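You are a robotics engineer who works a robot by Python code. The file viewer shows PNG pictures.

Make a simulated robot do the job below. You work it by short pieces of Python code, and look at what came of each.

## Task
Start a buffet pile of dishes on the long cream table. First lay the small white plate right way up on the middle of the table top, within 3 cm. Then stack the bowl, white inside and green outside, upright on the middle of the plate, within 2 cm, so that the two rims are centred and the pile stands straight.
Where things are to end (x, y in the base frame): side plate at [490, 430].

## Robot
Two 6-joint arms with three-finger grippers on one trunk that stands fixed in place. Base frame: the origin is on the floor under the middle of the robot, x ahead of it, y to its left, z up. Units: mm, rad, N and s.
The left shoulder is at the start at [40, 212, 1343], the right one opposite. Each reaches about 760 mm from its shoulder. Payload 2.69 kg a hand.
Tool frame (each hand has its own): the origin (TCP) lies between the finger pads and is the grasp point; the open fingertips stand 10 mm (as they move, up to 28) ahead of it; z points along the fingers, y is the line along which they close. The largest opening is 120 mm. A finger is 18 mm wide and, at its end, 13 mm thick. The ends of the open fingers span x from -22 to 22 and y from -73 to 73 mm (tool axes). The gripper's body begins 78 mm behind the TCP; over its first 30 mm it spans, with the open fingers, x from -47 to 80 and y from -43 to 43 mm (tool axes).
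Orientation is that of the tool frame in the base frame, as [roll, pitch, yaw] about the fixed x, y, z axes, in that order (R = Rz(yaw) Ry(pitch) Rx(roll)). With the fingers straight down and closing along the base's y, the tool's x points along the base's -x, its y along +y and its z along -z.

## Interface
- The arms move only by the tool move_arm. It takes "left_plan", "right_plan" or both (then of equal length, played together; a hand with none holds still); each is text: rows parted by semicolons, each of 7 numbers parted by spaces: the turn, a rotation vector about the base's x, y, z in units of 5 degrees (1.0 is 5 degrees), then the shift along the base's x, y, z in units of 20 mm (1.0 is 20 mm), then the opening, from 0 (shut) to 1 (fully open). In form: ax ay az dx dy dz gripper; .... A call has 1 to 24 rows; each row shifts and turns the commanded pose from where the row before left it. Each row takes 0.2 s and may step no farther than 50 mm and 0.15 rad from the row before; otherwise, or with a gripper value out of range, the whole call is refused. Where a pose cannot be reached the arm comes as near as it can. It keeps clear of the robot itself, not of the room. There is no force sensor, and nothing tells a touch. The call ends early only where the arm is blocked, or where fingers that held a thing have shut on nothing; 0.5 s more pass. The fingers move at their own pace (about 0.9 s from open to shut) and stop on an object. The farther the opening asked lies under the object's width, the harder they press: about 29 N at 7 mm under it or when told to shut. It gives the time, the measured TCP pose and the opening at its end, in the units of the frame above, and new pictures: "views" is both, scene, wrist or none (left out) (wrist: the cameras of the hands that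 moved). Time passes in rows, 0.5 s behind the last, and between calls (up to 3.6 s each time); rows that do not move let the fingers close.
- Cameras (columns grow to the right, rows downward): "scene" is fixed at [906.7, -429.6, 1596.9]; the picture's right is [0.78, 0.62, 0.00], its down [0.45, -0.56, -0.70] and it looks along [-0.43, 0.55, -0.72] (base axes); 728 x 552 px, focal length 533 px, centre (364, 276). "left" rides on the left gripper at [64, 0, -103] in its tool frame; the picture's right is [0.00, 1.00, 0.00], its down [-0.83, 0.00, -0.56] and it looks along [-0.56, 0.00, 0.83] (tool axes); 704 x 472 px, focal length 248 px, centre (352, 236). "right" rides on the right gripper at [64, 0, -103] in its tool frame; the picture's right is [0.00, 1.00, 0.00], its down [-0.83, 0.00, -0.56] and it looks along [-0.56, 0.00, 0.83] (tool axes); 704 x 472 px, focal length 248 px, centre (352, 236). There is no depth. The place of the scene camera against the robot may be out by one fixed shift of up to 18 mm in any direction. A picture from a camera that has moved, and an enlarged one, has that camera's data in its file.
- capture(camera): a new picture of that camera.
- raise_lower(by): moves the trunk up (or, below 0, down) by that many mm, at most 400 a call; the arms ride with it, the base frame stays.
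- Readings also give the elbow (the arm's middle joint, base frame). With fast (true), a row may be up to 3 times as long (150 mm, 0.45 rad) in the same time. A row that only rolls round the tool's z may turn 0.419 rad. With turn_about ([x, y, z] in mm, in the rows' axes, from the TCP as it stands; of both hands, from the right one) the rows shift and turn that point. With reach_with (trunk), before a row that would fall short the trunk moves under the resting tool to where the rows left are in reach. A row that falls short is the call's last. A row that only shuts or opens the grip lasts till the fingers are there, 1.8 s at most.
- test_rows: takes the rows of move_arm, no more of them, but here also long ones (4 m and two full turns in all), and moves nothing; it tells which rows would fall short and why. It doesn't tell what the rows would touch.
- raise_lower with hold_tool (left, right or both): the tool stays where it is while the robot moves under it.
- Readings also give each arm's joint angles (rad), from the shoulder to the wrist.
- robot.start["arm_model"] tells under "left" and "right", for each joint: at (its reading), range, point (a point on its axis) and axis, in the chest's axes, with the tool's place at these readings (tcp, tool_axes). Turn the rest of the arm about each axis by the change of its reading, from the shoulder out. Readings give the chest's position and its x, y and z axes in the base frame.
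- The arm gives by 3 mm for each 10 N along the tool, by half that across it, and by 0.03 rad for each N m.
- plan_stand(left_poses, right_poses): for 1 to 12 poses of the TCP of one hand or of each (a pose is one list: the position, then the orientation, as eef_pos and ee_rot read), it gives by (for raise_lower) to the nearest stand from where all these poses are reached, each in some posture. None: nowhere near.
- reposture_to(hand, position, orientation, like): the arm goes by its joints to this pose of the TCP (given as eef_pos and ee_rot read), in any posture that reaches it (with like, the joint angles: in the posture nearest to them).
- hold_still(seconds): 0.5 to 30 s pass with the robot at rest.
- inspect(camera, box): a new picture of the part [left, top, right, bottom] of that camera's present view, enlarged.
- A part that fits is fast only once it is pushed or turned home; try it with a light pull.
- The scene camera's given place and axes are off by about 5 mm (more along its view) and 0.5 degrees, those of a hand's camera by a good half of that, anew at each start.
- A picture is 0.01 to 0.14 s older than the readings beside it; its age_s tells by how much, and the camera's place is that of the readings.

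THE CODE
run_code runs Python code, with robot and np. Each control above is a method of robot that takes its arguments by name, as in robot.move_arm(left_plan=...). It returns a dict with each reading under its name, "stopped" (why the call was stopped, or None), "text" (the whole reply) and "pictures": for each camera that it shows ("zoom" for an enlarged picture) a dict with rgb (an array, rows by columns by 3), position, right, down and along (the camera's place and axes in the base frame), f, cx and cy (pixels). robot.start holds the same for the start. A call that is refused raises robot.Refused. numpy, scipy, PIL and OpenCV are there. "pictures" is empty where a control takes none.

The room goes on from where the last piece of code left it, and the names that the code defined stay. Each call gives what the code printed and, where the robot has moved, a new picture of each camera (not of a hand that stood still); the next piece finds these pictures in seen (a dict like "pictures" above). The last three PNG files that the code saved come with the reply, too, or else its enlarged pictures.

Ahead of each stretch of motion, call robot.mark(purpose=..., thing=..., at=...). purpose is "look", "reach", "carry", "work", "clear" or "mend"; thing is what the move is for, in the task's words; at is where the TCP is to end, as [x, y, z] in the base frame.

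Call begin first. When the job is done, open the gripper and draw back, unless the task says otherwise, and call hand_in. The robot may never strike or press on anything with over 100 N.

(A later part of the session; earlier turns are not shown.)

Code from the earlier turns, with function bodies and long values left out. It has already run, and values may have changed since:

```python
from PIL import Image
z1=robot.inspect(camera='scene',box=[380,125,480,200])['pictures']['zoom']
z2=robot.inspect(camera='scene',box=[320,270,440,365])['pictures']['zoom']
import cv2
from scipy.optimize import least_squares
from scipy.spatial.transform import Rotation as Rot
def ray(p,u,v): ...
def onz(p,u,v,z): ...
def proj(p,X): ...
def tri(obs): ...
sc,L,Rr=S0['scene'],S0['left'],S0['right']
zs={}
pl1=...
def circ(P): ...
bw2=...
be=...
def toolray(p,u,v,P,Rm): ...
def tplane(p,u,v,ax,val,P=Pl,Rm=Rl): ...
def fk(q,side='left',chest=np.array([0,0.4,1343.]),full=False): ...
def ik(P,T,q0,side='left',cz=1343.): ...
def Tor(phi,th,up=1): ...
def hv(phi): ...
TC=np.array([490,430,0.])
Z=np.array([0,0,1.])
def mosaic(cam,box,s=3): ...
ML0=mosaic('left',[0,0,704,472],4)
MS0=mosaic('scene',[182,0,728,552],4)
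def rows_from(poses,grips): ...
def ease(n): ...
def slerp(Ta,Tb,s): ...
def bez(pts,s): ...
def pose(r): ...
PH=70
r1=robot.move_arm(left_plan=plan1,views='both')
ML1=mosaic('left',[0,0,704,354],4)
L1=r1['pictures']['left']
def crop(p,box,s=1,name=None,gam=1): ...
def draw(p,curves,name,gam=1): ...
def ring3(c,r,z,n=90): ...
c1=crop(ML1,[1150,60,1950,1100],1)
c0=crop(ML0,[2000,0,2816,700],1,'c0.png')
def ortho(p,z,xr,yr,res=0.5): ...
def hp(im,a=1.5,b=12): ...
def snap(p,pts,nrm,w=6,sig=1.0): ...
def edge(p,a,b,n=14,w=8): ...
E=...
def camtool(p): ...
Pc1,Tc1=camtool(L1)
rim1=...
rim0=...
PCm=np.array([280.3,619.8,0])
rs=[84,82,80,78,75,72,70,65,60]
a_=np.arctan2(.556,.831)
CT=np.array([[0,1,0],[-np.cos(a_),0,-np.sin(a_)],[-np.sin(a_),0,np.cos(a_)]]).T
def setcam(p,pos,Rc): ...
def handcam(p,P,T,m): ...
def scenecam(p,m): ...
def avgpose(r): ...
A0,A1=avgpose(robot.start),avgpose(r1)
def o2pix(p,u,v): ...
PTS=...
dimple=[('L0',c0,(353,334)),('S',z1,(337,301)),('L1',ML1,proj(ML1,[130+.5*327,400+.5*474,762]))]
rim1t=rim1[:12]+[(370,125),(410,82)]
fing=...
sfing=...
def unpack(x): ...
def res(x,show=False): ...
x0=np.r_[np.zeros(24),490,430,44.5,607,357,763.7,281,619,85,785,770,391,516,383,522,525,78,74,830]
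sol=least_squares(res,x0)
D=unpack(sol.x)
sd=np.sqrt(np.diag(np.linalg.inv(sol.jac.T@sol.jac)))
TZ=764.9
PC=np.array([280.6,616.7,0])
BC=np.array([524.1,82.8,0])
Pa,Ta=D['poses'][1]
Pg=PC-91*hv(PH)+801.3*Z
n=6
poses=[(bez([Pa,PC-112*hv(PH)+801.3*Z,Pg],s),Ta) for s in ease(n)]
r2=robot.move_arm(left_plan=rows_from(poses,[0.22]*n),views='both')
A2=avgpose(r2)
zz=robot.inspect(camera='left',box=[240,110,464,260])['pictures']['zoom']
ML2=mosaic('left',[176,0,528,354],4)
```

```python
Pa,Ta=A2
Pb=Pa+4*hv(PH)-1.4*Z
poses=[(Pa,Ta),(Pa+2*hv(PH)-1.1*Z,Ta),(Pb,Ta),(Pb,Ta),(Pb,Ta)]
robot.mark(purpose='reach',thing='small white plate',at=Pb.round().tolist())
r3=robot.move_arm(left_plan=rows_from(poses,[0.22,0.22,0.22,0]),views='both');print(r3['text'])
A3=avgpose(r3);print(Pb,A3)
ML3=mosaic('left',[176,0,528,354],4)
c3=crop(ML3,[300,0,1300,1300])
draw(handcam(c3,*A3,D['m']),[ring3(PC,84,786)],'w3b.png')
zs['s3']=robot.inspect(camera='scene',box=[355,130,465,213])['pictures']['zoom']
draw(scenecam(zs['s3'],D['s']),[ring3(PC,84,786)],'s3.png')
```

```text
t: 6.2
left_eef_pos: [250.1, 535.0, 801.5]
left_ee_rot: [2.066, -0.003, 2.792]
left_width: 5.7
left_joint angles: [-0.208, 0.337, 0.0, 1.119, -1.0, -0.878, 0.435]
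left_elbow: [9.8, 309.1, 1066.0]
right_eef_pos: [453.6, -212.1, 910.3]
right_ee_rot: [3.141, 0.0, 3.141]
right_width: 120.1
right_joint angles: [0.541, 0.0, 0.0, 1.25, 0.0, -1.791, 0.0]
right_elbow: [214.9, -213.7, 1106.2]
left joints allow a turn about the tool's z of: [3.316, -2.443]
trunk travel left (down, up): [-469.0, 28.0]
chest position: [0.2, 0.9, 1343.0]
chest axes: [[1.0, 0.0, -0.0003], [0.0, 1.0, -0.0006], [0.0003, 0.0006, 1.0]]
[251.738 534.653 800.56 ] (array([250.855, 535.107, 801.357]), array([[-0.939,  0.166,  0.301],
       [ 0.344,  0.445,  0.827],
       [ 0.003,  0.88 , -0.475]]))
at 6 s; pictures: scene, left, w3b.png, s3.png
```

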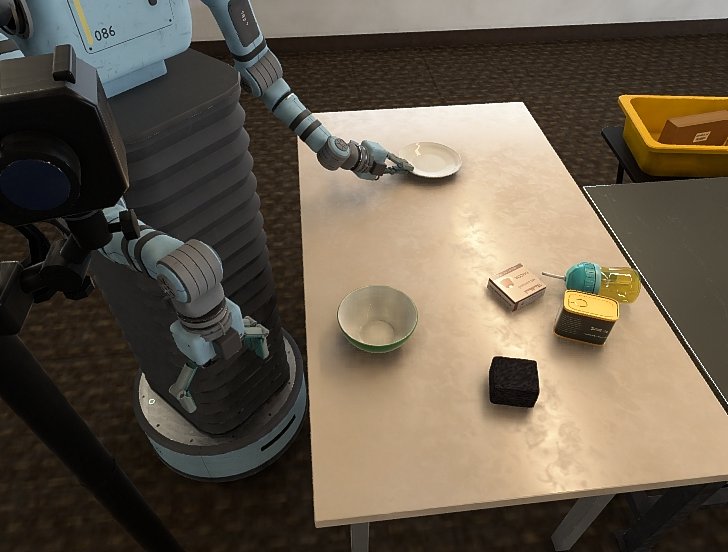

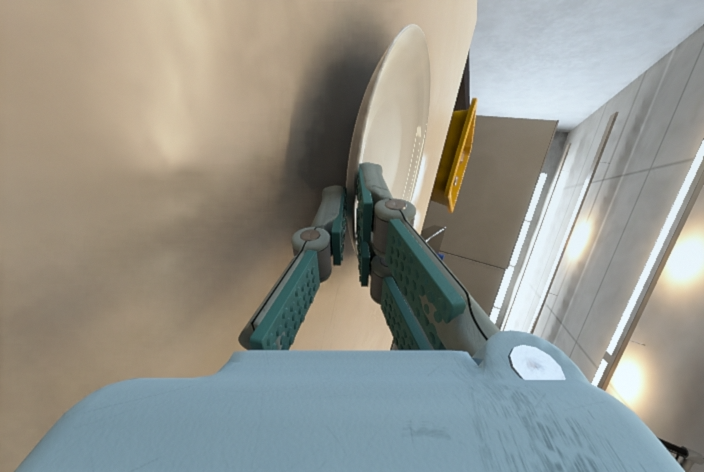

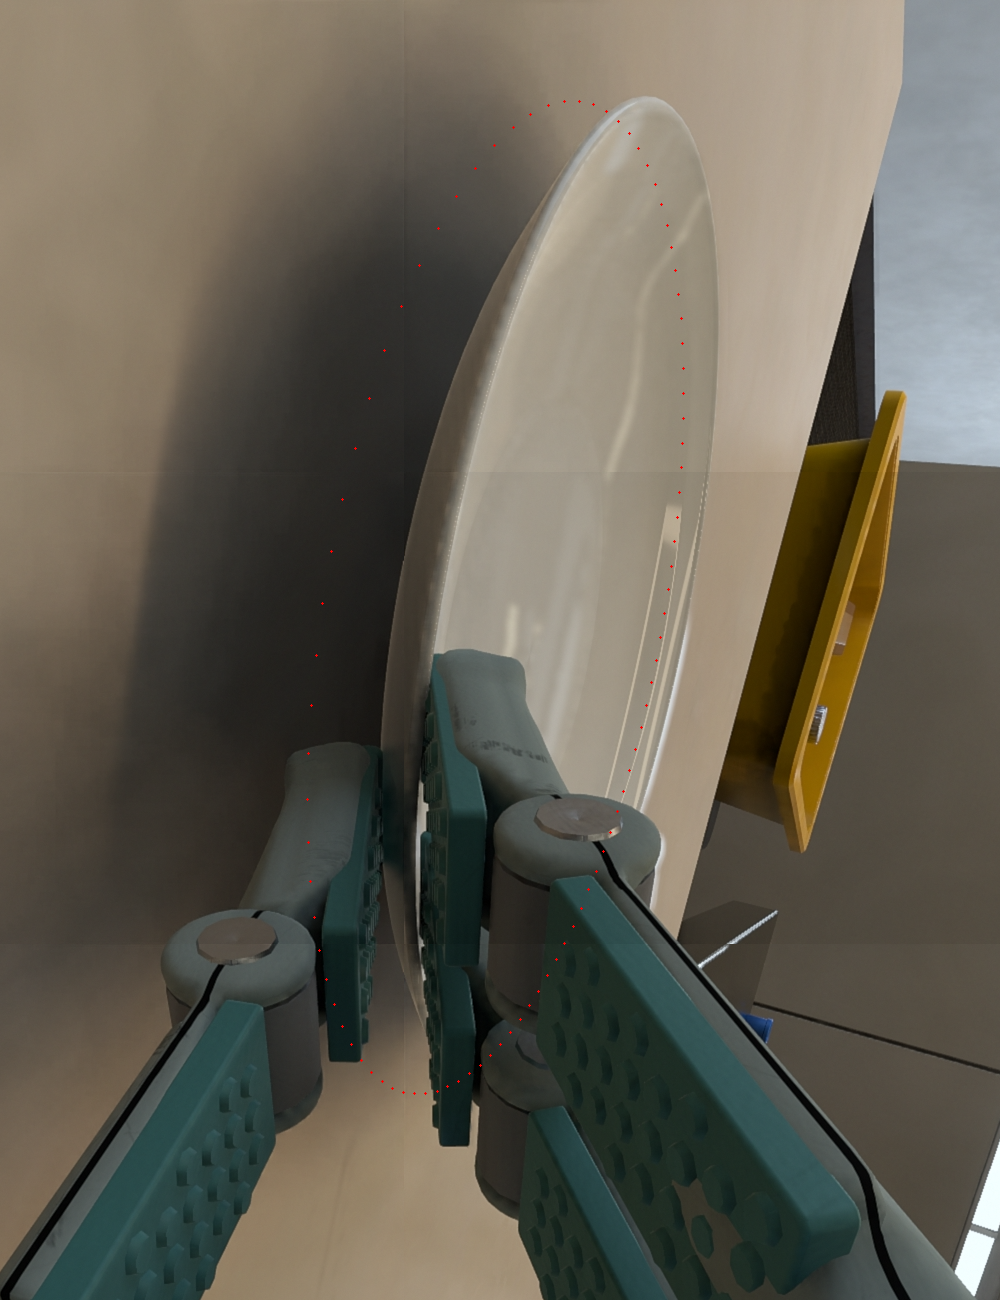

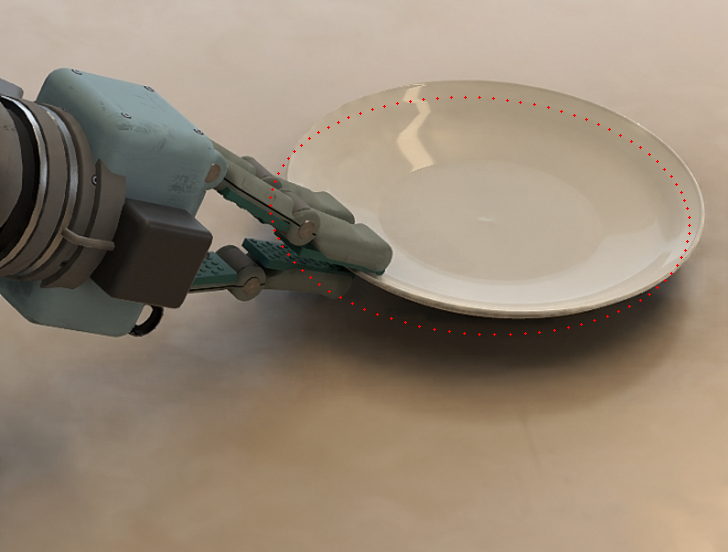

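```python
def fitring(obs,r,x0):
    def f(x):
        n=np.array([x[3]/100,x[4]/100,1]);n/=np.linalg.norm(n);e=[]
        for c,pts,sg in obs:
            for q in pts:
                o,d=ray(c,*q);X=o+d*((x[:3]-o)@n)/(d@n);rv=X-x[:3];rr=np.linalg.norm(rv);t=np.cross(n,rv/rr)
                m=np.cross(d,t);m/=np.linalg.norm(m)
                e.append((rr-r)*abs(m@rv/rr)/sg)
        return e
    s=least_squares(f,np.r_[x0,0,0]);n=np.array([s.x[3]/100,s.x[4]/100,1]);n/=np.linalg.norm(n)
    return s.x[:3],n,np.sqrt(np.mean(s.fun**2))
rim2=[(575,93),(615,108),(650,165),(672,255),(681,380),(675,500),(660,620),(640,725),(480,1045),(432,1066),(390,1048),(355,995),(480,165),(525,112)]
rim3=[(645,96),(680,115),(705,175),(717,270),(717,380),(706,510),(687,640),(660,775),(575,158),(610,113)]
rim3n=[(540,215),(503,320),(470,440),(442,580)]
rim2n=[(440,235),(395,365),(362,500),(337,640)]
s3=[(287,165),(310,127),(360,98),(420,83),(480,80),(550,88),(620,111),(675,147),(703,200),(690,245),(645,285),(585,308),(520,315),(450,305),(400,288)]
c2=crop(ML2,[300,0,1300,1300])
print(fitring([(handcam(c2,*A2,D['m']),rim2+rim2n,1)],84,[281,617,786]))
print(fitring([(handcam(c3,*A3,D['m']),rim3+rim3n,1)],84,[281,617,786]))
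Cp,Np,e=fitring([(handcam(c3,*A3,D['m']),rim3+rim3n,1),(scenecam(zs['s3'],D['s']),s3,1)],84,[281,617,786]);print(Cp,Np,e)
print('tilt along',np.degrees(Np@hv(PH)),'across',np.degrees(Np@hv(PH+90)))
print('in tool',A3[1].T@(Cp-A3[0]),'near rim',A3[1].T@(Cp-84*(hv(PH)-Np*(Np@hv(PH)))-A3[0]))
```

```text
(array([280.857, 619.121, 785.843]), array([-0.004,  0.002,  1.   ]), np.float64(0.3154073763635529))
(array([280.55 , 616.647, 797.145]), array([0.008, 0.048, 0.999]), np.float64(0.18577486484201328))
[283.1   622.367 794.086] [0.014 0.026 1.   ] 0.7286864540673325
tilt along 1.6523629557396762 across -0.24938374246759765
in tool [-0.319 37.776 85.321] near rim [-0.465  0.053 10.307]
at 6 s; pictures: none, as the robot has not moved
```

```python
SC=scenecam(sc,D['s'])
print('cocoa',[onz(SC,*q,790).round() for q in [(487,281),(521,263),(546,285),(514,302)]],'straw',onz(SC,542,273,800))
Pa,Ta=A3
off=Ta.T@(Cp-Pa)
Cend=np.array([489.5,431,Cp[2]+1])
n=14;poses=[]
for s in ease(n):
    C=bez([Cp,Cp+50*Z,Cend+50*Z,Cend],s)
    w=3*s*s-2*s**3
    T=Rot.from_rotvec([0,0,np.radians(-28*w)]).as_matrix()@Ta
    poses.append((C-T@off,T))
plan=rows_from(poses,[0]*n);print(plan)
t=robot.test_rows(left_plan=plan)['text'];print(t)
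q=np.array(r3['left_joint angles'])
for P,T in poses:
    q,e=ik(P,T,q);print(P,q,round(e,1))
if 'every row is in reach' in t:
    robot.mark(purpose='carry',thing='small white plate',at=(poses[-1][0]-7*Z).round().tolist())
    r4=robot.move_arm(left_plan=plan,views='both');print(r4['text'])
    A4=avgpose(r4);print(poses[-1],A4)
    ML4=mosaic('left',[176,0,528,354],4)
    c4=crop(ML4,[300,0,1300,1300])
    def ringn(C,N,r,n=90):
        u=np.cross(N,[1,0,0]);u/=np.linalg.norm(u);v=np.cross(N,u);a=np.linspace(0,2*np.pi,n,endpoint=False)
        return C+r*(np.cos(a)[:,None]*u+np.sin(a)[:,None]*v)
    C4=A4[0]+A4[1]@off;N4=A4[1]@A3[1].T@Np;print(C4,N4)
    draw(handcam(c4,*A4,D['m']),[ringn(C4,N4,84)],'w4b.png')
    u,v=proj(SC,C4)
    zs['s4']=robot.inspect(camera='scene',box=[int(u-75),int(v-48),int(u+52),int(v+48)])['pictures']['zoom']
    draw(scenecam(zs['s4'],D['s']),[ringn(C4,N4,84)],'s4.png')
```

```text
cocoa [array([625., 325., 790.]), array([655., 418., 790.]), array([726., 391., 790.]), array([696., 308., 790.])] straw [706.473 407.607 800.   ]
0.0000 0.0000 -0.0181 0.0264 -0.0283 0.2405 0.0000; -0.0000 -0.0000 -0.0892 0.1305 -0.1397 0.3262 0.0000; -0.0000 -0.0000 -0.2156 0.3158 -0.3365 0.3708 0.0000; 0.0000 0.0000 -0.3847 0.5651 -0.5967 0.3657 0.0000; 0.0000 -0.0000 -0.5660 0.8353 -0.8691 0.3095 0.0000; -0.0000 -0.0000 -0.7193 1.0689 -1.0899 0.2090 0.0000; -0.0000 0.0000 -0.8072 1.2105 -1.2043 0.0782 0.0000; -0.0000 -0.0000 -0.8072 1.2235 -1.1852 -0.0638 0.0000; 0.0000 0.0000 -0.7193 1.1023 -1.0409 -0.1962 0.0000; -0.0000 0.0000 -0.5660 0.8759 -0.8095 -0.2994 0.0000; -0.0000 -0.0000 -0.3847 0.5999 -0.5456 -0.3588 0.0000; 0.0000 -0.0000 -0.2156 0.3379 -0.3042 -0.3670 0.0000; -0.0000 0.0000 -0.0892 0.1401 -0.1255 -0.3246 0.0000; 0.0000 -0.0000 -0.0181 0.0284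 -0.0254 -0.2402 0.0000
every row is in reach
[250.855 535.107 801.357] [-0.204  0.338  0.     1.116 -0.997 -0.877  0.43 ] 0.0
[251.383 534.541 806.168] [-0.218  0.344  0.     1.154 -0.975 -0.891  0.404] 0.0
[253.993 531.748 812.691] [-0.234  0.347  0.     1.204 -0.952 -0.908  0.369] 0.0
[260.309 525.018 820.107] [-0.247  0.344  0.     1.261 -0.935 -0.923  0.323] 0.0
[271.61  513.084 827.421] [-0.252  0.329  0.     1.316 -0.932 -0.929  0.267] 0.0
[288.315 495.701 833.612] [-0.245  0.3    0.     1.36  -0.944 -0.92   0.203] 0.0
[309.693 473.903 837.792] [-0.223  0.259  0.     1.384 -0.971 -0.893  0.136] 0.0
[333.903 449.817 839.357] [-0.189  0.211  0.     1.381 -1.007 -0.849  0.076] 0.0
[358.373 426.112 838.08 ] [-0.145  0.164  0.     1.349 -1.051 -0.795  0.033] 0.0
[380.419 405.294 834.157] [-0.098  0.125  0.     1.295 -1.102 -0.739  0.017] 0.0
[397.938 389.105 828.169] [-0.052  0.096  0.     1.225 -1.16  -0.689  0.031] 0.0
[409.936 378.194 820.992] [-0.011  0.077  0.     1.149 -1.225 -0.65   0.073] 0.0
[416.693 372.111 813.652] [ 0.021  0.066  0.     1.078 -1.291 -0.623  0.131] 0.0
[419.496 369.6   807.161] [ 0.044  0.061  0.     1.018 -1.348 -0.609  0.191] 0.0
[420.064 369.093 802.357] [ 0.059  0.06   0.     0.974 -1.39  -0.602  0.239] 0.0
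t: 9.3
left_eef_pos: [420.2, 368.1, 801.5]
left_ee_rot: [2.065, -0.003, 2.303]
left_width: 5.5
left_joint angles: [0.058, 0.059, 0.0, 0.977, -1.389, -0.606, 0.237]
left_elbow: [85.8, 230.4, 1052.1]
right_eef_pos: [453.8, -212.3, 910.0]
right_ee_rot: [3.141, 0.0, 3.141]
right_width: 120.1
right_joint angles: [0.541, 0.0, 0.0, 1.25, 0.0, -1.791, 0.0]
right_elbow: [214.9, -213.7, 1106.2]
left joints allow a turn about the tool's z of: [3.142, -2.618]
trunk travel left (down, up): [-469.0, 28.0]
chest position: [0.5, 0.6, 1343.0]
chest axes: [[1.0, 0.0, -0.0006], [0.0, 1.0, -0.0003], [0.0006, 0.0003, 1.0]]
(array([420.064, 369.093, 802.357]), array([[-0.668,  0.355,  0.654],
       [ 0.744,  0.315,  0.589],
       [ 0.003,  0.88 , -0.475]])) (array([420.081, 368.637, 802.155]), array([[-0.668,  0.356,  0.653],
       [ 0.744,  0.314,  0.59 ],
       [ 0.005,  0.88 , -0.475]]))
[489.471 430.598 794.901] [0.026 0.014 1.   ]
at 9 s; pictures: scene, left, w4b.png, s4.png
```

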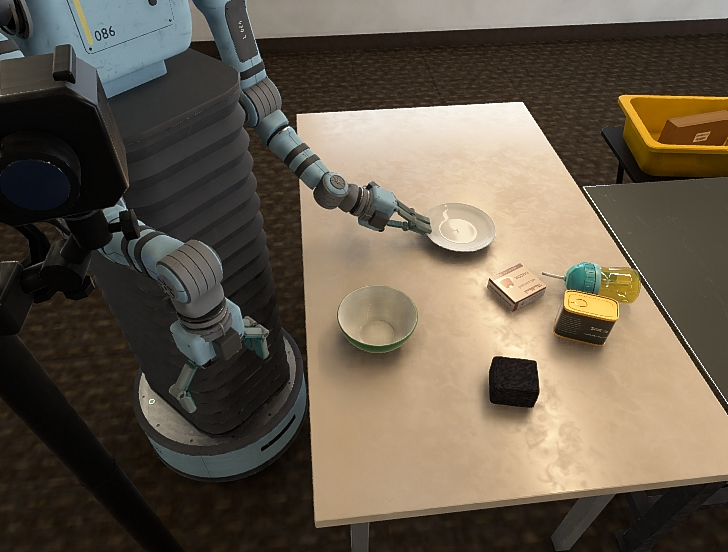

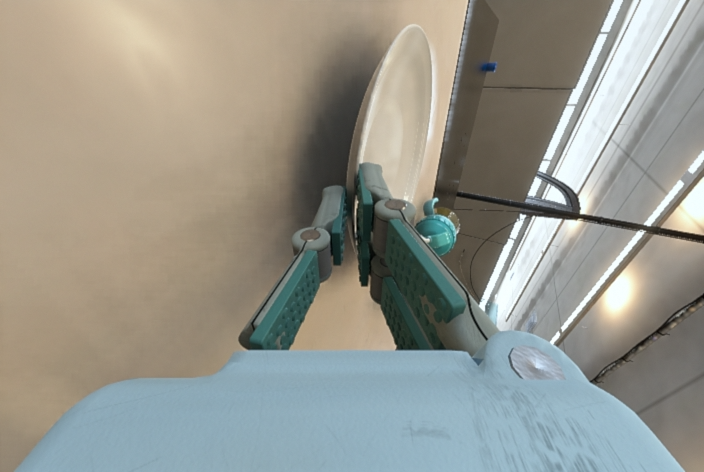

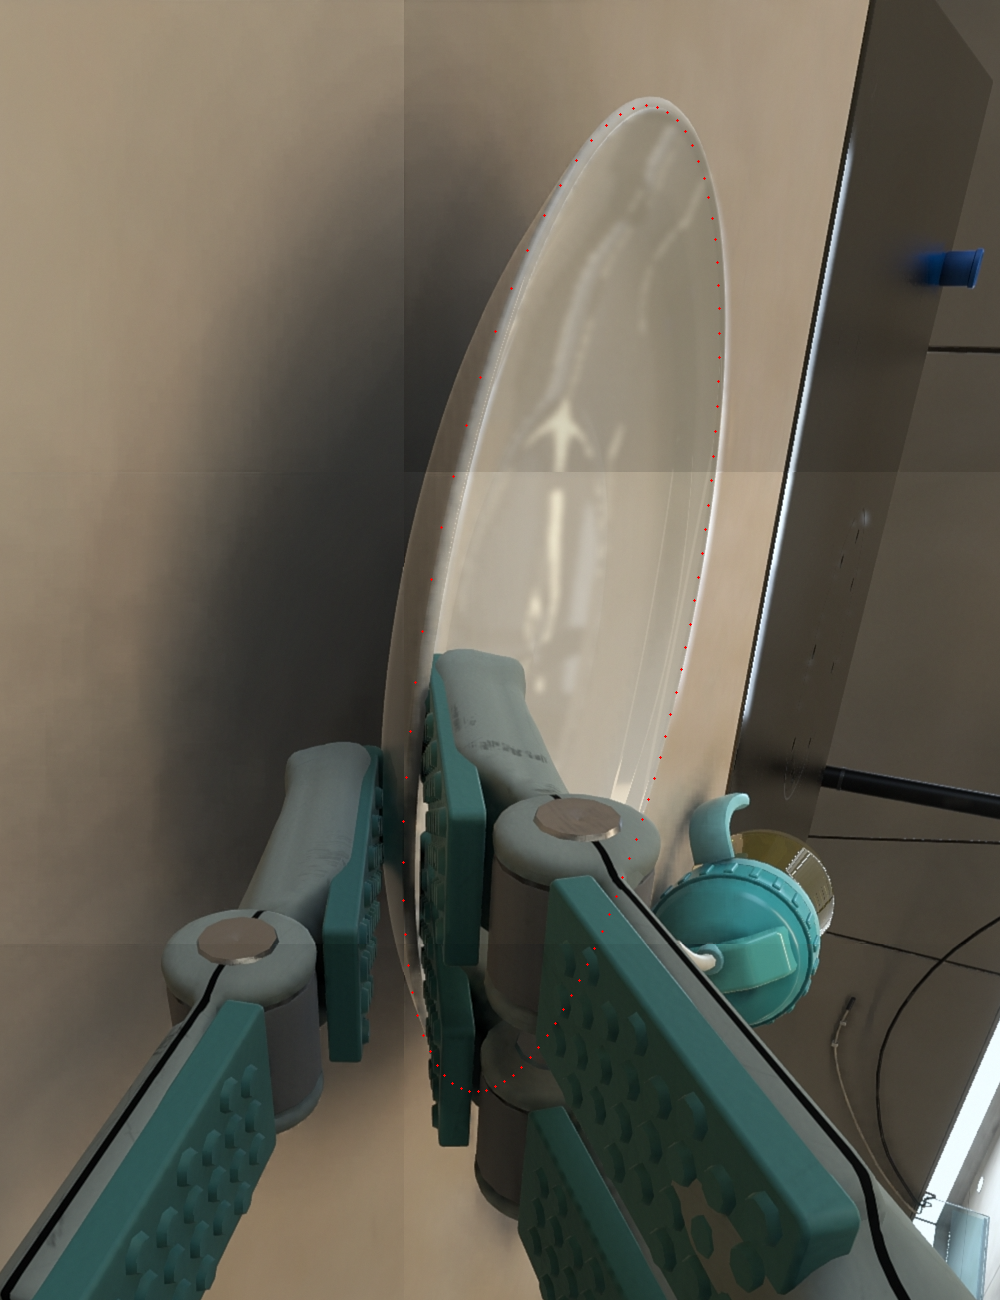

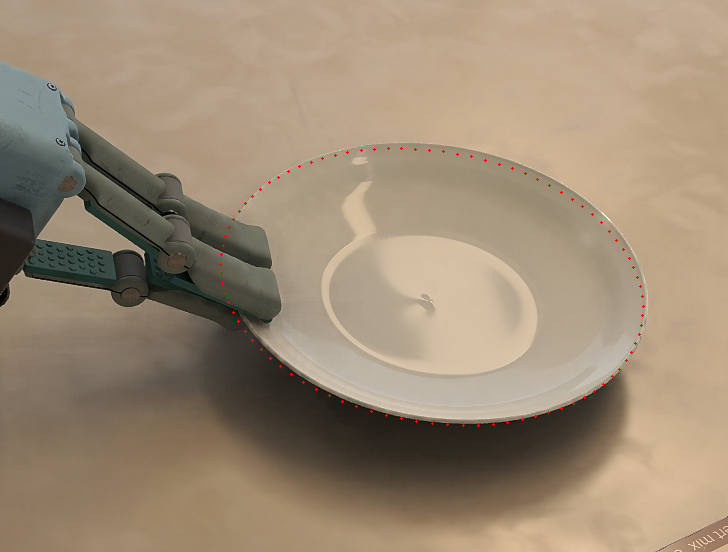

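```python
zb=robot.inspect(camera='scene',box=[320,270,440,361])['pictures']['zoom']
cb=scenecam(zb,D['s'])
im=zb['rgb'].astype(int)
green=(im[...,1]>im[...,0]+2)&(im[...,1]>im[...,2]+8)
green=cv2.morphologyEx(green.astype(np.uint8),cv2.MORPH_OPEN,np.ones((2,2),np.uint8))
ys,xs=np.nonzero(green)
hull=cv2.convexHull(np.vstack([np.c_[xs,ys]+.5,proj(cb,ring3(BC,74,833.2))]).astype(np.float32))
prof=[]
for z in range(833,764,-4):
    for r in np.arange(76,20,-.25):
        if all(cv2.pointPolygonTest(hull,(float(u),float(v)),True)>-1 for u,v in proj(cb,ring3(BC,r,z,60))): break
    prof.append((z,r))
print(prof)
draw(cb,[ring3(BC,r,z) for z,r in prof[::3]],'b1.png')
draw(handcam(zs['e'],*D['poses'][0],D['m']),[ring3(BC,r,z) for z,r in prof[::3]],'b2.png')
```

```text
[(833, np.float64(74.25)), (829, np.float64(74.25)), (825, np.float64(73.0)), (821, np.float64(71.75)), (817, np.float64(70.5)), (813, np.float64(69.25)), (809, np.float64(68.0)), (805, np.float64(66.0)), (801, np.float64(63.75)), (797, np.float64(61.5)), (793, np.float64(58.75)), (789, np.float64(56.0)), (785, np.float64(53.25)), (781, np.float64(50.5)), (777, np.float64(47.5)), (773, np.float64(44.5)), (769, np.float64(41.75)), (765, np.float64(38.75))]
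at 9 s; pictures: b1.png, b2.png
```

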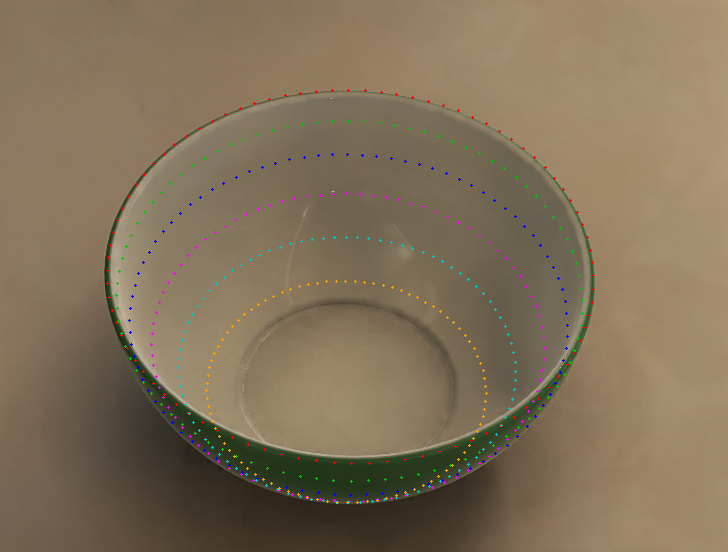

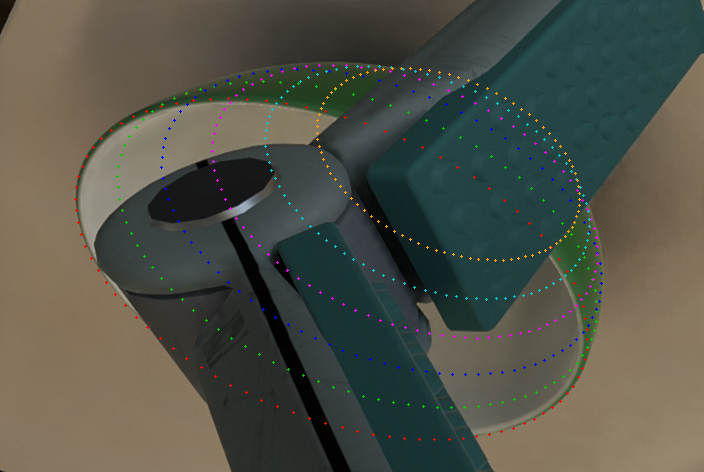

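```python
Pa,Ta=A4;h=hv(42)
poses=[(Pa,Ta),(Pa-4*Z,Ta),(Pa-7.2*Z,Ta),(Pa-9*Z,Ta)]
robot.mark(purpose='carry',thing='small white plate',at=poses[-1][0].round().tolist())
r5=robot.move_arm(left_plan=rows_from(poses,[0]*3));print(r5['stopped'],r5['left_eef_pos'],r5['left_ee_rot'],r5['left_width'])
Pa=poses[-1][0]
steps=[(0,0),(0,2.2),(2,5),(9,7),(21,11),(33,17),(40,22)]
poses=[(Pa-b*h+u*Z,Ta) for b,u in steps]
robot.mark(purpose='clear',thing='small white plate',at=poses[-1][0].round().tolist())
r6=robot.move_arm(left_plan=rows_from(poses,[0.11,0.17,0.22,0.22,0.26,0.3]),views='both');print(r6['text'])
A6=avgpose(r6)
ML6=mosaic('left',[176,0,528,354],4)
c6=crop(ML6,[300,0,1300,1300])
draw(handcam(c6,*A6,D['m']),[ring3(TC,84,786)],'w6.png')
zs['s6']=robot.inspect(camera='scene',box=[397,182,524,278])['pictures']['zoom']
draw(scenecam(zs['s6'],D['s']),[ring3(TC,84,786)],'s6.png')
```

```text
None [420.9, 368.6, 792.0] [2.057, -0.003, 2.302] 5.5
t: 13.0
left_eef_pos: [390.5, 342.3, 814.2]
left_ee_rot: [2.058, -0.001, 2.304]
left_width: 35.9
left_joint angles: [-0.08, 0.002, 0.0, 1.192, -1.351, -0.649, 0.127]
left_elbow: [44.6, 210.3, 1048.9]
right_eef_pos: [453.5, -212.6, 910.2]
right_ee_rot: [3.141, 0.0, 3.141]
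right_width: 120.1
right_joint angles: [0.541, 0.0, 0.0, 1.25, 0.0, -1.791, 0.0]
right_elbow: [214.9, -213.7, 1106.2]
left joints allow a turn about the tool's z of: [3.142, -2.793]
trunk travel left (down, up): [-469.0, 28.0]
chest position: [-0.0, 0.2, 1343.0]
chest axes: [[1.0, 0.0, -0.0002], [0.0, 1.0, 0.0], [0.0002, 0.0, 1.0]]
at 13 s; pictures: scene, left, w6.png, s6.png
```

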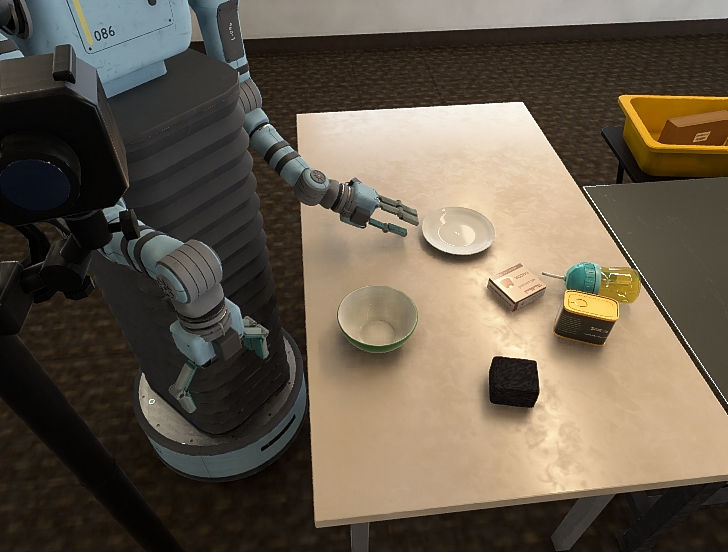

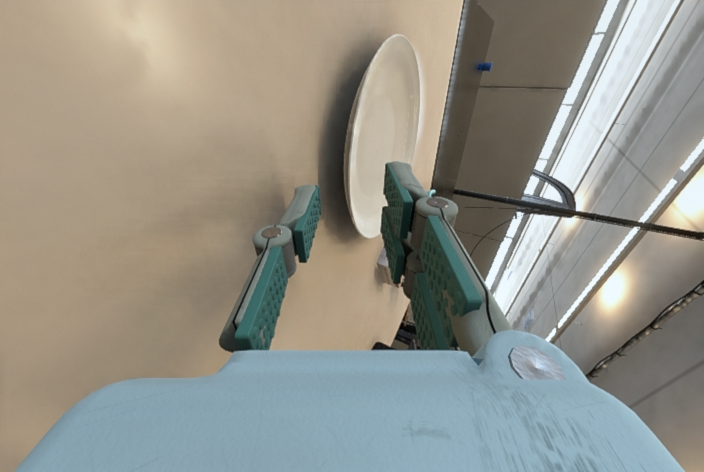

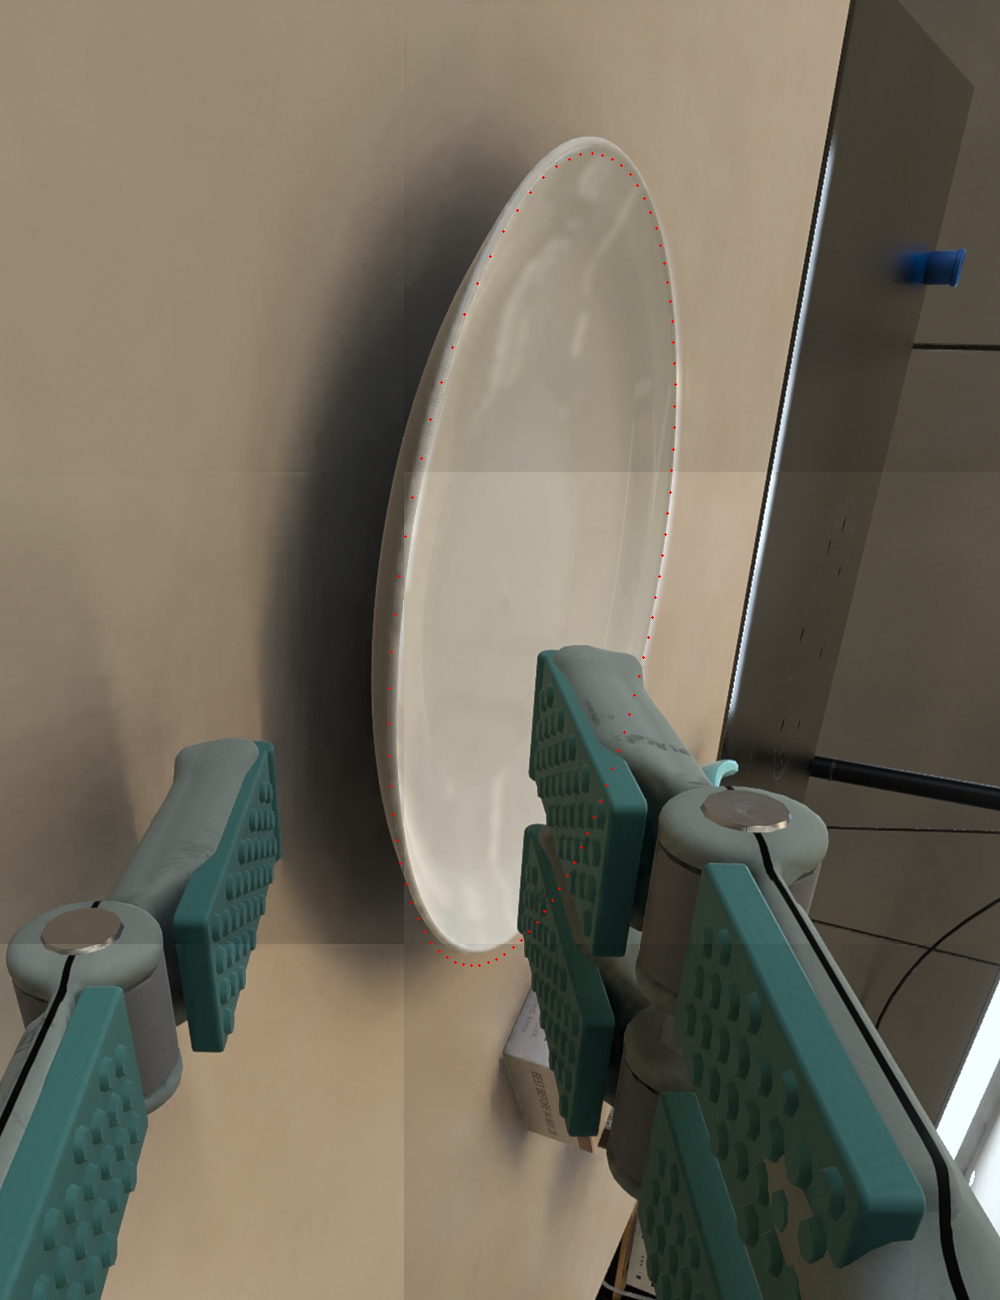

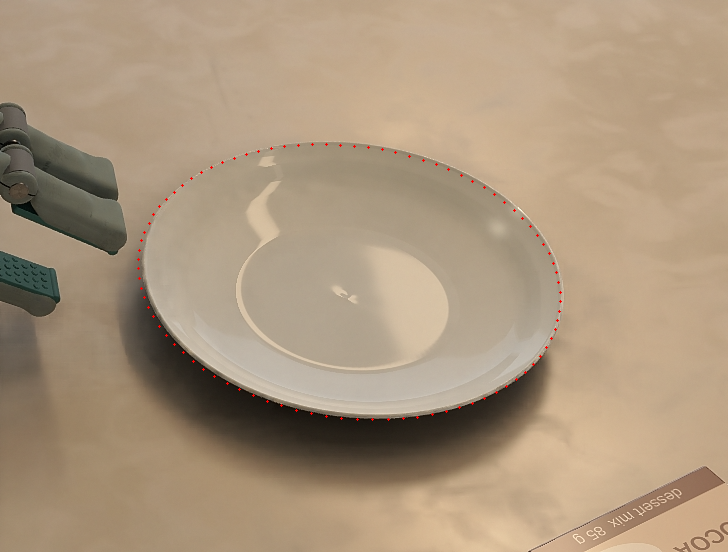

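```python
rim6=[(590,137),(625,153),(655,210),(672,290),(679,400),(673,510),(658,610),(515,940),(475,951),(440,935),(412,885),(500,215),(545,158)]
s6=[(142,265),(155,215),(200,172),(260,148),(330,141),(400,149),(470,175),(525,213),(557,260),(562,305),(542,355),(490,395),(420,413),(350,413),(270,397),(200,360),(158,315)]
PCn,Nn,e=fitring([(handcam(c6,*A6,D['m']),rim6,1),(scenecam(zs['s6'],D['s']),s6,1)],84,[490,430,786]);print(PCn,Nn,e)
PB=-15;Tb=Tor(PB,75);Pbg=BC-71.5*hv(PB)+830.5*Z
Pa,Ta=A6
Pover=Pbg-45*Tb[:,2]
def seg1(s): return bez([Pa,Pa+np.array([-5,-30,70]),Pover-75*Tb[:,2],Pover],s),slerp(Ta,Tb,min(1,3*s*s-2*s**3))
path=[seg1(s) for s in np.linspace(0,1,200)]+[(Pover+(Pbg-Pover)*s,Tb) for s in np.linspace(0,1,40)[1:]]
def resample(path,n,wrot=150):
    d=np.r_[0,np.cumsum([np.hypot(np.linalg.norm(b[0]-a[0]),wrot*Rot.from_matrix(b[1]@a[1].T).magnitude()) for a,b in zip(path[:-1],path[1:])])]
    out=[]
    for s in ease(n)*d[-1]:
        k=min(np.searchsorted(d,s,side='right')-1,len(path)-2);f=(s-d[k])/(d[k+1]-d[k])
        out.append((path[k][0]+f*(path[k+1][0]-path[k][0]),slerp(path[k][1],path[k+1][1],f)))
    return out
poses=resample(path,16)
def fingerpts(w):
    pts=[]
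    for z in (28,14,0,-20,-50):
        pts+=[(x,-y,z) for x in (-9,9) for y in (w/2,w/2+14)]+[(x,y,z) for x in (-22,0,22) for y in (w/2,w/2+14)]
    pts+=[(x,y,z) for x in (-47,0,80) for y in (-43,0,43) for z in (-78,-108)]
    return np.array(pts,float)
bowlpts=np.vstack([ring3(BC,r-k,z) for z,r in prof for k in (0,4)]);platepts=ring3(PCn,85,786)
from scipy.spatial.distance import cdist
q=np.array(r6['left_joint angles'])
for P,T in poses:
    q,e=ik(P,T,q);F=P+fingerpts(40)@T.T
    print(P.round(),q,round(e,1),round(cdist(F,bowlpts).min(),1),round(cdist(F,platepts).min(),1),round(F[:,2].min()-TZ,1))
plan7=rows_from(poses,[0.34]*16);print(robot.test_rows(left_plan=plan7)['text']);print(plan7)
```

```text
[489.888 432.973 785.81 ] [-0.008 -0.002  1.   ] 0.39267338473813657
[390. 343. 814.] [-0.08   0.001  0.     1.189 -1.356 -0.649  0.13 ] 0.0 162.6 34.3 6.2
[390. 338. 824.] [-0.104 -0.01   0.     1.266 -1.294 -0.661  0.038] 0.0 159.4 38.4 15.9
[390. 328. 836.] [-0.133 -0.026  0.     1.367 -1.194 -0.672 -0.114] 0.0 154.9 48.2 27.6
[391. 315. 849.] [-0.16  -0.047  0.     1.478 -1.058 -0.689 -0.32 ] 0.0 150.4 62.2 39.9
[394. 297. 861.] [-0.179 -0.072  0.     1.589 -0.898 -0.724 -0.563] 0.0 147.1 79.4 51.9
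[397. 277. 873.] [-0.183 -0.101  0.     1.69  -0.732 -0.788 -0.819] 0.0 141.7 99.0 63.3
[400. 255. 883.] [-0.169 -0.133  0.     1.773 -0.585 -0.885 -1.062] 0.0 120.3 120.3 73.9
[405. 231. 893.] [-0.134 -0.167  0.     1.83  -0.47  -1.01  -1.273] 0.0 99.3 139.4 83.3
[410. 206. 900.] [-0.078 -0.201  0.     1.855 -0.388 -1.149 -1.445] 0.0 80.7 159.6 91.3
[416. 181. 905.] [-0.006 -0.23   0.     1.842 -0.333 -1.286 -1.579] 0.0 66.4 180.7 97.4
[422. 157. 906.] [ 0.076 -0.254  0.     1.789 -0.294 -1.404 -1.679] 0.0 57.3 201.4 100.9
[428. 134. 904.] [ 0.16  -0.269  0.     1.698 -0.26  -1.487 -1.749] 0.0 51.0 220.5 100.5
[436. 115. 895.] [ 0.24  -0.274  0.     1.568 -0.226 -1.517 -1.789] 0.0 41.0 235.4 93.5
[443. 105. 877.] [ 0.293 -0.265  0.     1.423 -0.199 -1.465 -1.792] 0.0 23.5 226.5 75.8
[448. 103. 857.] [ 0.314 -0.251  0.     1.312 -0.186 -1.376 -1.772] 0.0 13.9 213.1 56.0
[452. 102. 841.] [ 0.335 -0.24   0.     1.216 -0.178 -1.304 -1.756] 0.0 14.1 203.5 40.5
[455. 101. 830.] [ 0.354 -0.233  0.     1.144 -0.173 -1.25  -1.745] 0.0 12.4 197.2 29.8
left hand would fall short: row 6, 7, 8, 9, 10, 11, 12, 13 (row 6: the arm would meet the robot's body; short by 15.0 mm and 0.07 rad; no clear posture reaches the last pose from here; it does with the tool turned by [-0.227, -0.14, -0.052] rad about the base axes; with reach_with the robot looks for a place from which the rows are in reach)
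-0.0146 0.0599 -0.0674 -0.0207 -0.2639 0.4852 0.3400; -0.0567 0.2330 -0.2624 0.0120 -0.4753 0.5980 0.3400; -0.1057 0.4343 -0.4890 0.0579 -0.6824 0.6324 0.3400; -0.1512 0.6214 -0.6996 0.1051 -0.8608 0.6222 0.3400; -0.1901 0.7812 -0.8796 0.1495 -1.0069 0.5859 0.3400; -0.2213 0.9096 -1.0242 0.1897 -1.1197 0.5298 0.3400; -0.2443 1.0040 -1.1305 0.2254 -1.1980 0.4549 0.3400; -0.2585 1.0623 -1.1961 0.2564 -1.2404 0.3600 0.3400; -0.2634 1.0828 -1.2191 0.2835 -1.2455 0.2413 0.3400; -0.2586 1.0628 -1.1967 0.3082 -1.2113 0.0904 0.3400; -0.2420 0.9947 -1.1200 0.3340 -1.1311 -0.1152 0.3400; -0.2044 0.8400 -0.9458 0.3663 -0.9670 -0.4404 0.3400; -0.1002 0.4117 -0.4636 0.3628 -0.5187 -0.9311 0.3400; -0.0011 0.0046 -0.0051 0.2585 -0.0739 -0.9934 0.3400; 0.0000 0.0000 0.0000 0.2001 -0.0536 -0.7733 0.3400; 0.0000 0.0000 0.0000 0.1394 -0.0374 -0.5386 0.3400
at 13 s; pictures: scene
```

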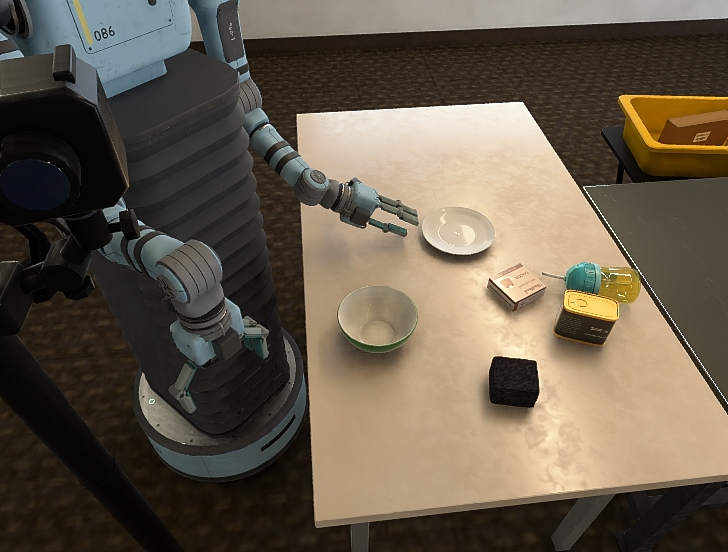

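```python
PB=-48;Tb=Tor(PB,75);Pbg=BC-71.5*hv(PB)+830.5*Z
Pover=Pbg-45*Tb[:,2]
def seg1(s): return bez([Pa,Pa+np.array([12,-12,75]),Pover-70*Tb[:,2]+np.array([0,20,0]),Pover],s),slerp(Ta,Tb,0.5*(3*s*s-2*s**3)+0.5*(1-(1-s)**2))
path=[seg1(s) for s in np.linspace(0,1,200)]+[(Pover+(Pbg-Pover)*s,Tb) for s in np.linspace(0,1,40)[1:]]
n=18
poses=resample(path,n,220)
q=np.array(r6['left_joint angles'])
for P,T in poses:
    q,e=ik(P,T,q);F=P+fingerpts(40)@T.T
    print(P.round(),q,round(e,1),round(cdist(F,bowlpts).min(),1),round(cdist(F,platepts).min(),1),round(F[:,2].min()-TZ,1))
plan7=rows_from(poses,[0.34]*n);print(robot.test_rows(left_plan=plan7)['text'])
print(max(Rot.from_matrix(b[1]@a[1].T).magnitude() for a,b in zip(poses[:-1],poses[1:])))
# also the carry that follows
def carry(Pa,Ta,Cb,Ce,dyaw,n,lift=62):
    off=Ta.T@(Cb-Pa);path=[]
    for s in np.linspace(0,1,200):
        C=bez([Cb,Cb+lift*Z,Ce+lift*Z,Ce],s);w=3*s*s-2*s**3
        T=Rot.from_rotvec([0,0,np.radians(dyaw*w)]).as_matrix()@Ta
        path.append((C-T@off,T))
    return [path[int(round(s*199))] for s in ease(n)]
p2=carry(Pbg,Tb,BC+833*Z,np.r_[PCn[:2],850],55,6)
print(robot.test_rows(left_plan=plan7+'; '+rows_from(p2,[0]*6))['text'])
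```

```text
[390. 343. 814.] [-0.08   0.001  0.     1.189 -1.356 -0.649  0.13 ] 0.0 162.6 34.3 6.2
[392. 342. 820.] [-0.105  0.013  0.     1.262 -1.254 -0.628 -0.007] 0.0 164.0 34.4 12.1
[393. 339. 829.] [-0.134  0.029  0.     1.352 -1.106 -0.611 -0.198] 0.0 165.5 36.7 19.8
[396. 334. 838.] [-0.16   0.05   0.     1.449 -0.914 -0.608 -0.438] 0.0 167.1 41.9 28.8
[399. 328. 848.] [-0.178  0.074  0.     1.546 -0.695 -0.632 -0.707] 0.0 168.6 49.9 38.6
[403. 318. 859.] [-0.184  0.101  0.     1.636 -0.475 -0.689 -0.976] 0.0 168.1 59.2 48.9
[408. 307. 869.] [-0.173  0.127  0.     1.712 -0.278 -0.779 -1.222] 0.0 152.8 70.1 59.3
[414. 293. 879.] [-0.142  0.148  0.     1.768 -0.114 -0.896 -1.434] 0.0 135.7 82.7 69.3
[420. 277. 888.] [-0.092  0.159  0.     1.8    0.014 -1.029 -1.616] 0.0 118.0 96.3 78.7
[426. 260. 895.] [-0.024  0.157  0.     1.805  0.108 -1.168 -1.775] 0.0 100.5 110.5 87.0
[433. 241. 901.] [ 0.056  0.139  0.     1.779  0.168 -1.301 -1.917] 0.0 84.5 125.0 93.8
[440. 222. 904.] [ 0.143  0.107  0.     1.725  0.198 -1.418 -2.045] 0.0 71.0 139.4 98.7
[448. 203. 905.] [ 0.229  0.066  0.     1.643  0.203 -1.508 -2.159] 0.0 60.6 153.4 101.1
[455. 183. 903.] [ 0.311  0.022  0.     1.536  0.189 -1.562 -2.258] 0.0 51.1 166.4 100.0
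[461. 164. 895.] [ 0.383 -0.02   0.     1.408  0.165 -1.571 -2.336] 0.0 40.6 177.9 93.8
[467. 148. 880.] [ 0.434 -0.056  0.     1.267  0.139 -1.519 -2.381] 0.0 26.0 186.3 79.3
[471. 142. 860.] [ 0.455 -0.068  0.     1.145  0.13  -1.421 -2.392] 0.0 14.0 174.4 58.8
[474. 138. 843.] [ 0.479 -0.072  0.     1.035  0.128 -1.335 -2.4  ] 0.0 14.1 163.6 41.8
[476. 136. 830.] [ 0.501 -0.075  0.     0.945  0.129 -1.267 -2.406] 0.0 12.5 156.6 29.8
every row is in reach
0.15201810887530312
every row is in reach
at 13 s; pictures: scene
```

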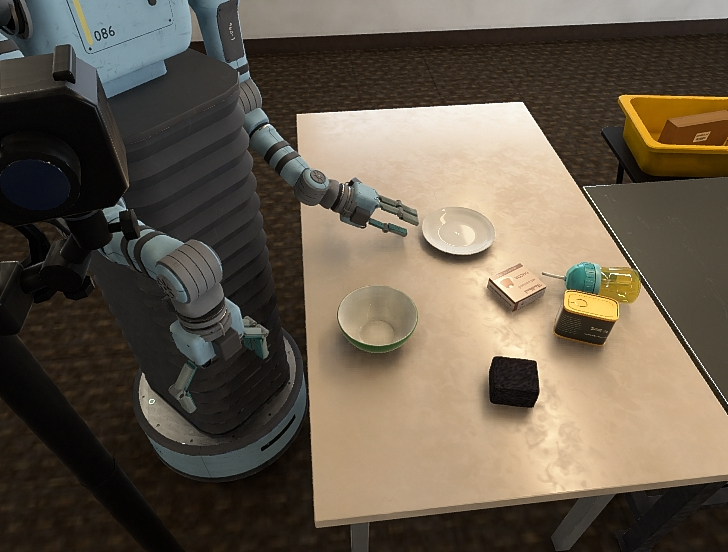

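```python
n=19
poses=resample(path,n,220)
plan7=rows_from(poses,[0.34]*n);t=robot.test_rows(left_plan=plan7)['text'];print(t)
assert 'every row is in reach' in t
robot.mark(purpose='reach',thing='bowl',at=Pbg.round().tolist())
r7=robot.move_arm(left_plan=plan7,views='both');print(r7['text'])
A7=avgpose(r7);print(Pbg,Tb,A7)
ML7=mosaic('left',[0,0,704,472],2)
draw(handcam(ML7,*A7,D['m']),[ring3(BC,74,833.2),ring3(BC,34.5,771)],'w7.png')
zs['s7']=robot.inspect(camera='scene',box=[300,240,460,361])['pictures']['zoom']
draw(scenecam(zs['s7'],D['s']),[ring3(BC,74,833.2)],'s7.png')
```

```text
every row is in reach
t: 17.3
left_eef_pos: [475.8, 135.5, 831.0]
left_ee_rot: [2.874, -0.003, 0.737]
left_width: 40.8
left_joint angles: [0.489, -0.075, 0.0, 0.97, 0.131, -1.276, -2.402]
left_elbow: [203.3, 188.2, 1099.6]
right_eef_pos: [453.6, -212.6, 910.1]
right_ee_rot: [3.141, 0.0, 3.141]
right_width: 120.1
right_joint angles: [0.541, 0.0, 0.0, 1.25, 0.0, -1.791, 0.0]
right_elbow: [214.9, -213.7, 1106.2]
left joints allow a turn about the tool's z of: [0.524, -5.411]
trunk travel left (down, up): [-469.0, 28.0]
chest position: [0.2, 0.1, 1343.0]
chest axes: [[1.0, 0.0, -0.0003], [0.0, 1.0, 0.0001], [0.0003, -0.0001, 1.0]]
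[476.257 135.935 830.5  ] [[ 0.743  0.646  0.173]
 [ 0.669 -0.718 -0.192]
 [ 0.     0.259 -0.966]] (array([475.65 , 134.979, 831.411]), array([[ 0.742,  0.647,  0.178],
       [ 0.671, -0.715, -0.195],
       [ 0.001,  0.264, -0.964]]))
at 17 s; pictures: scene, left, w7.png, s7.png
```

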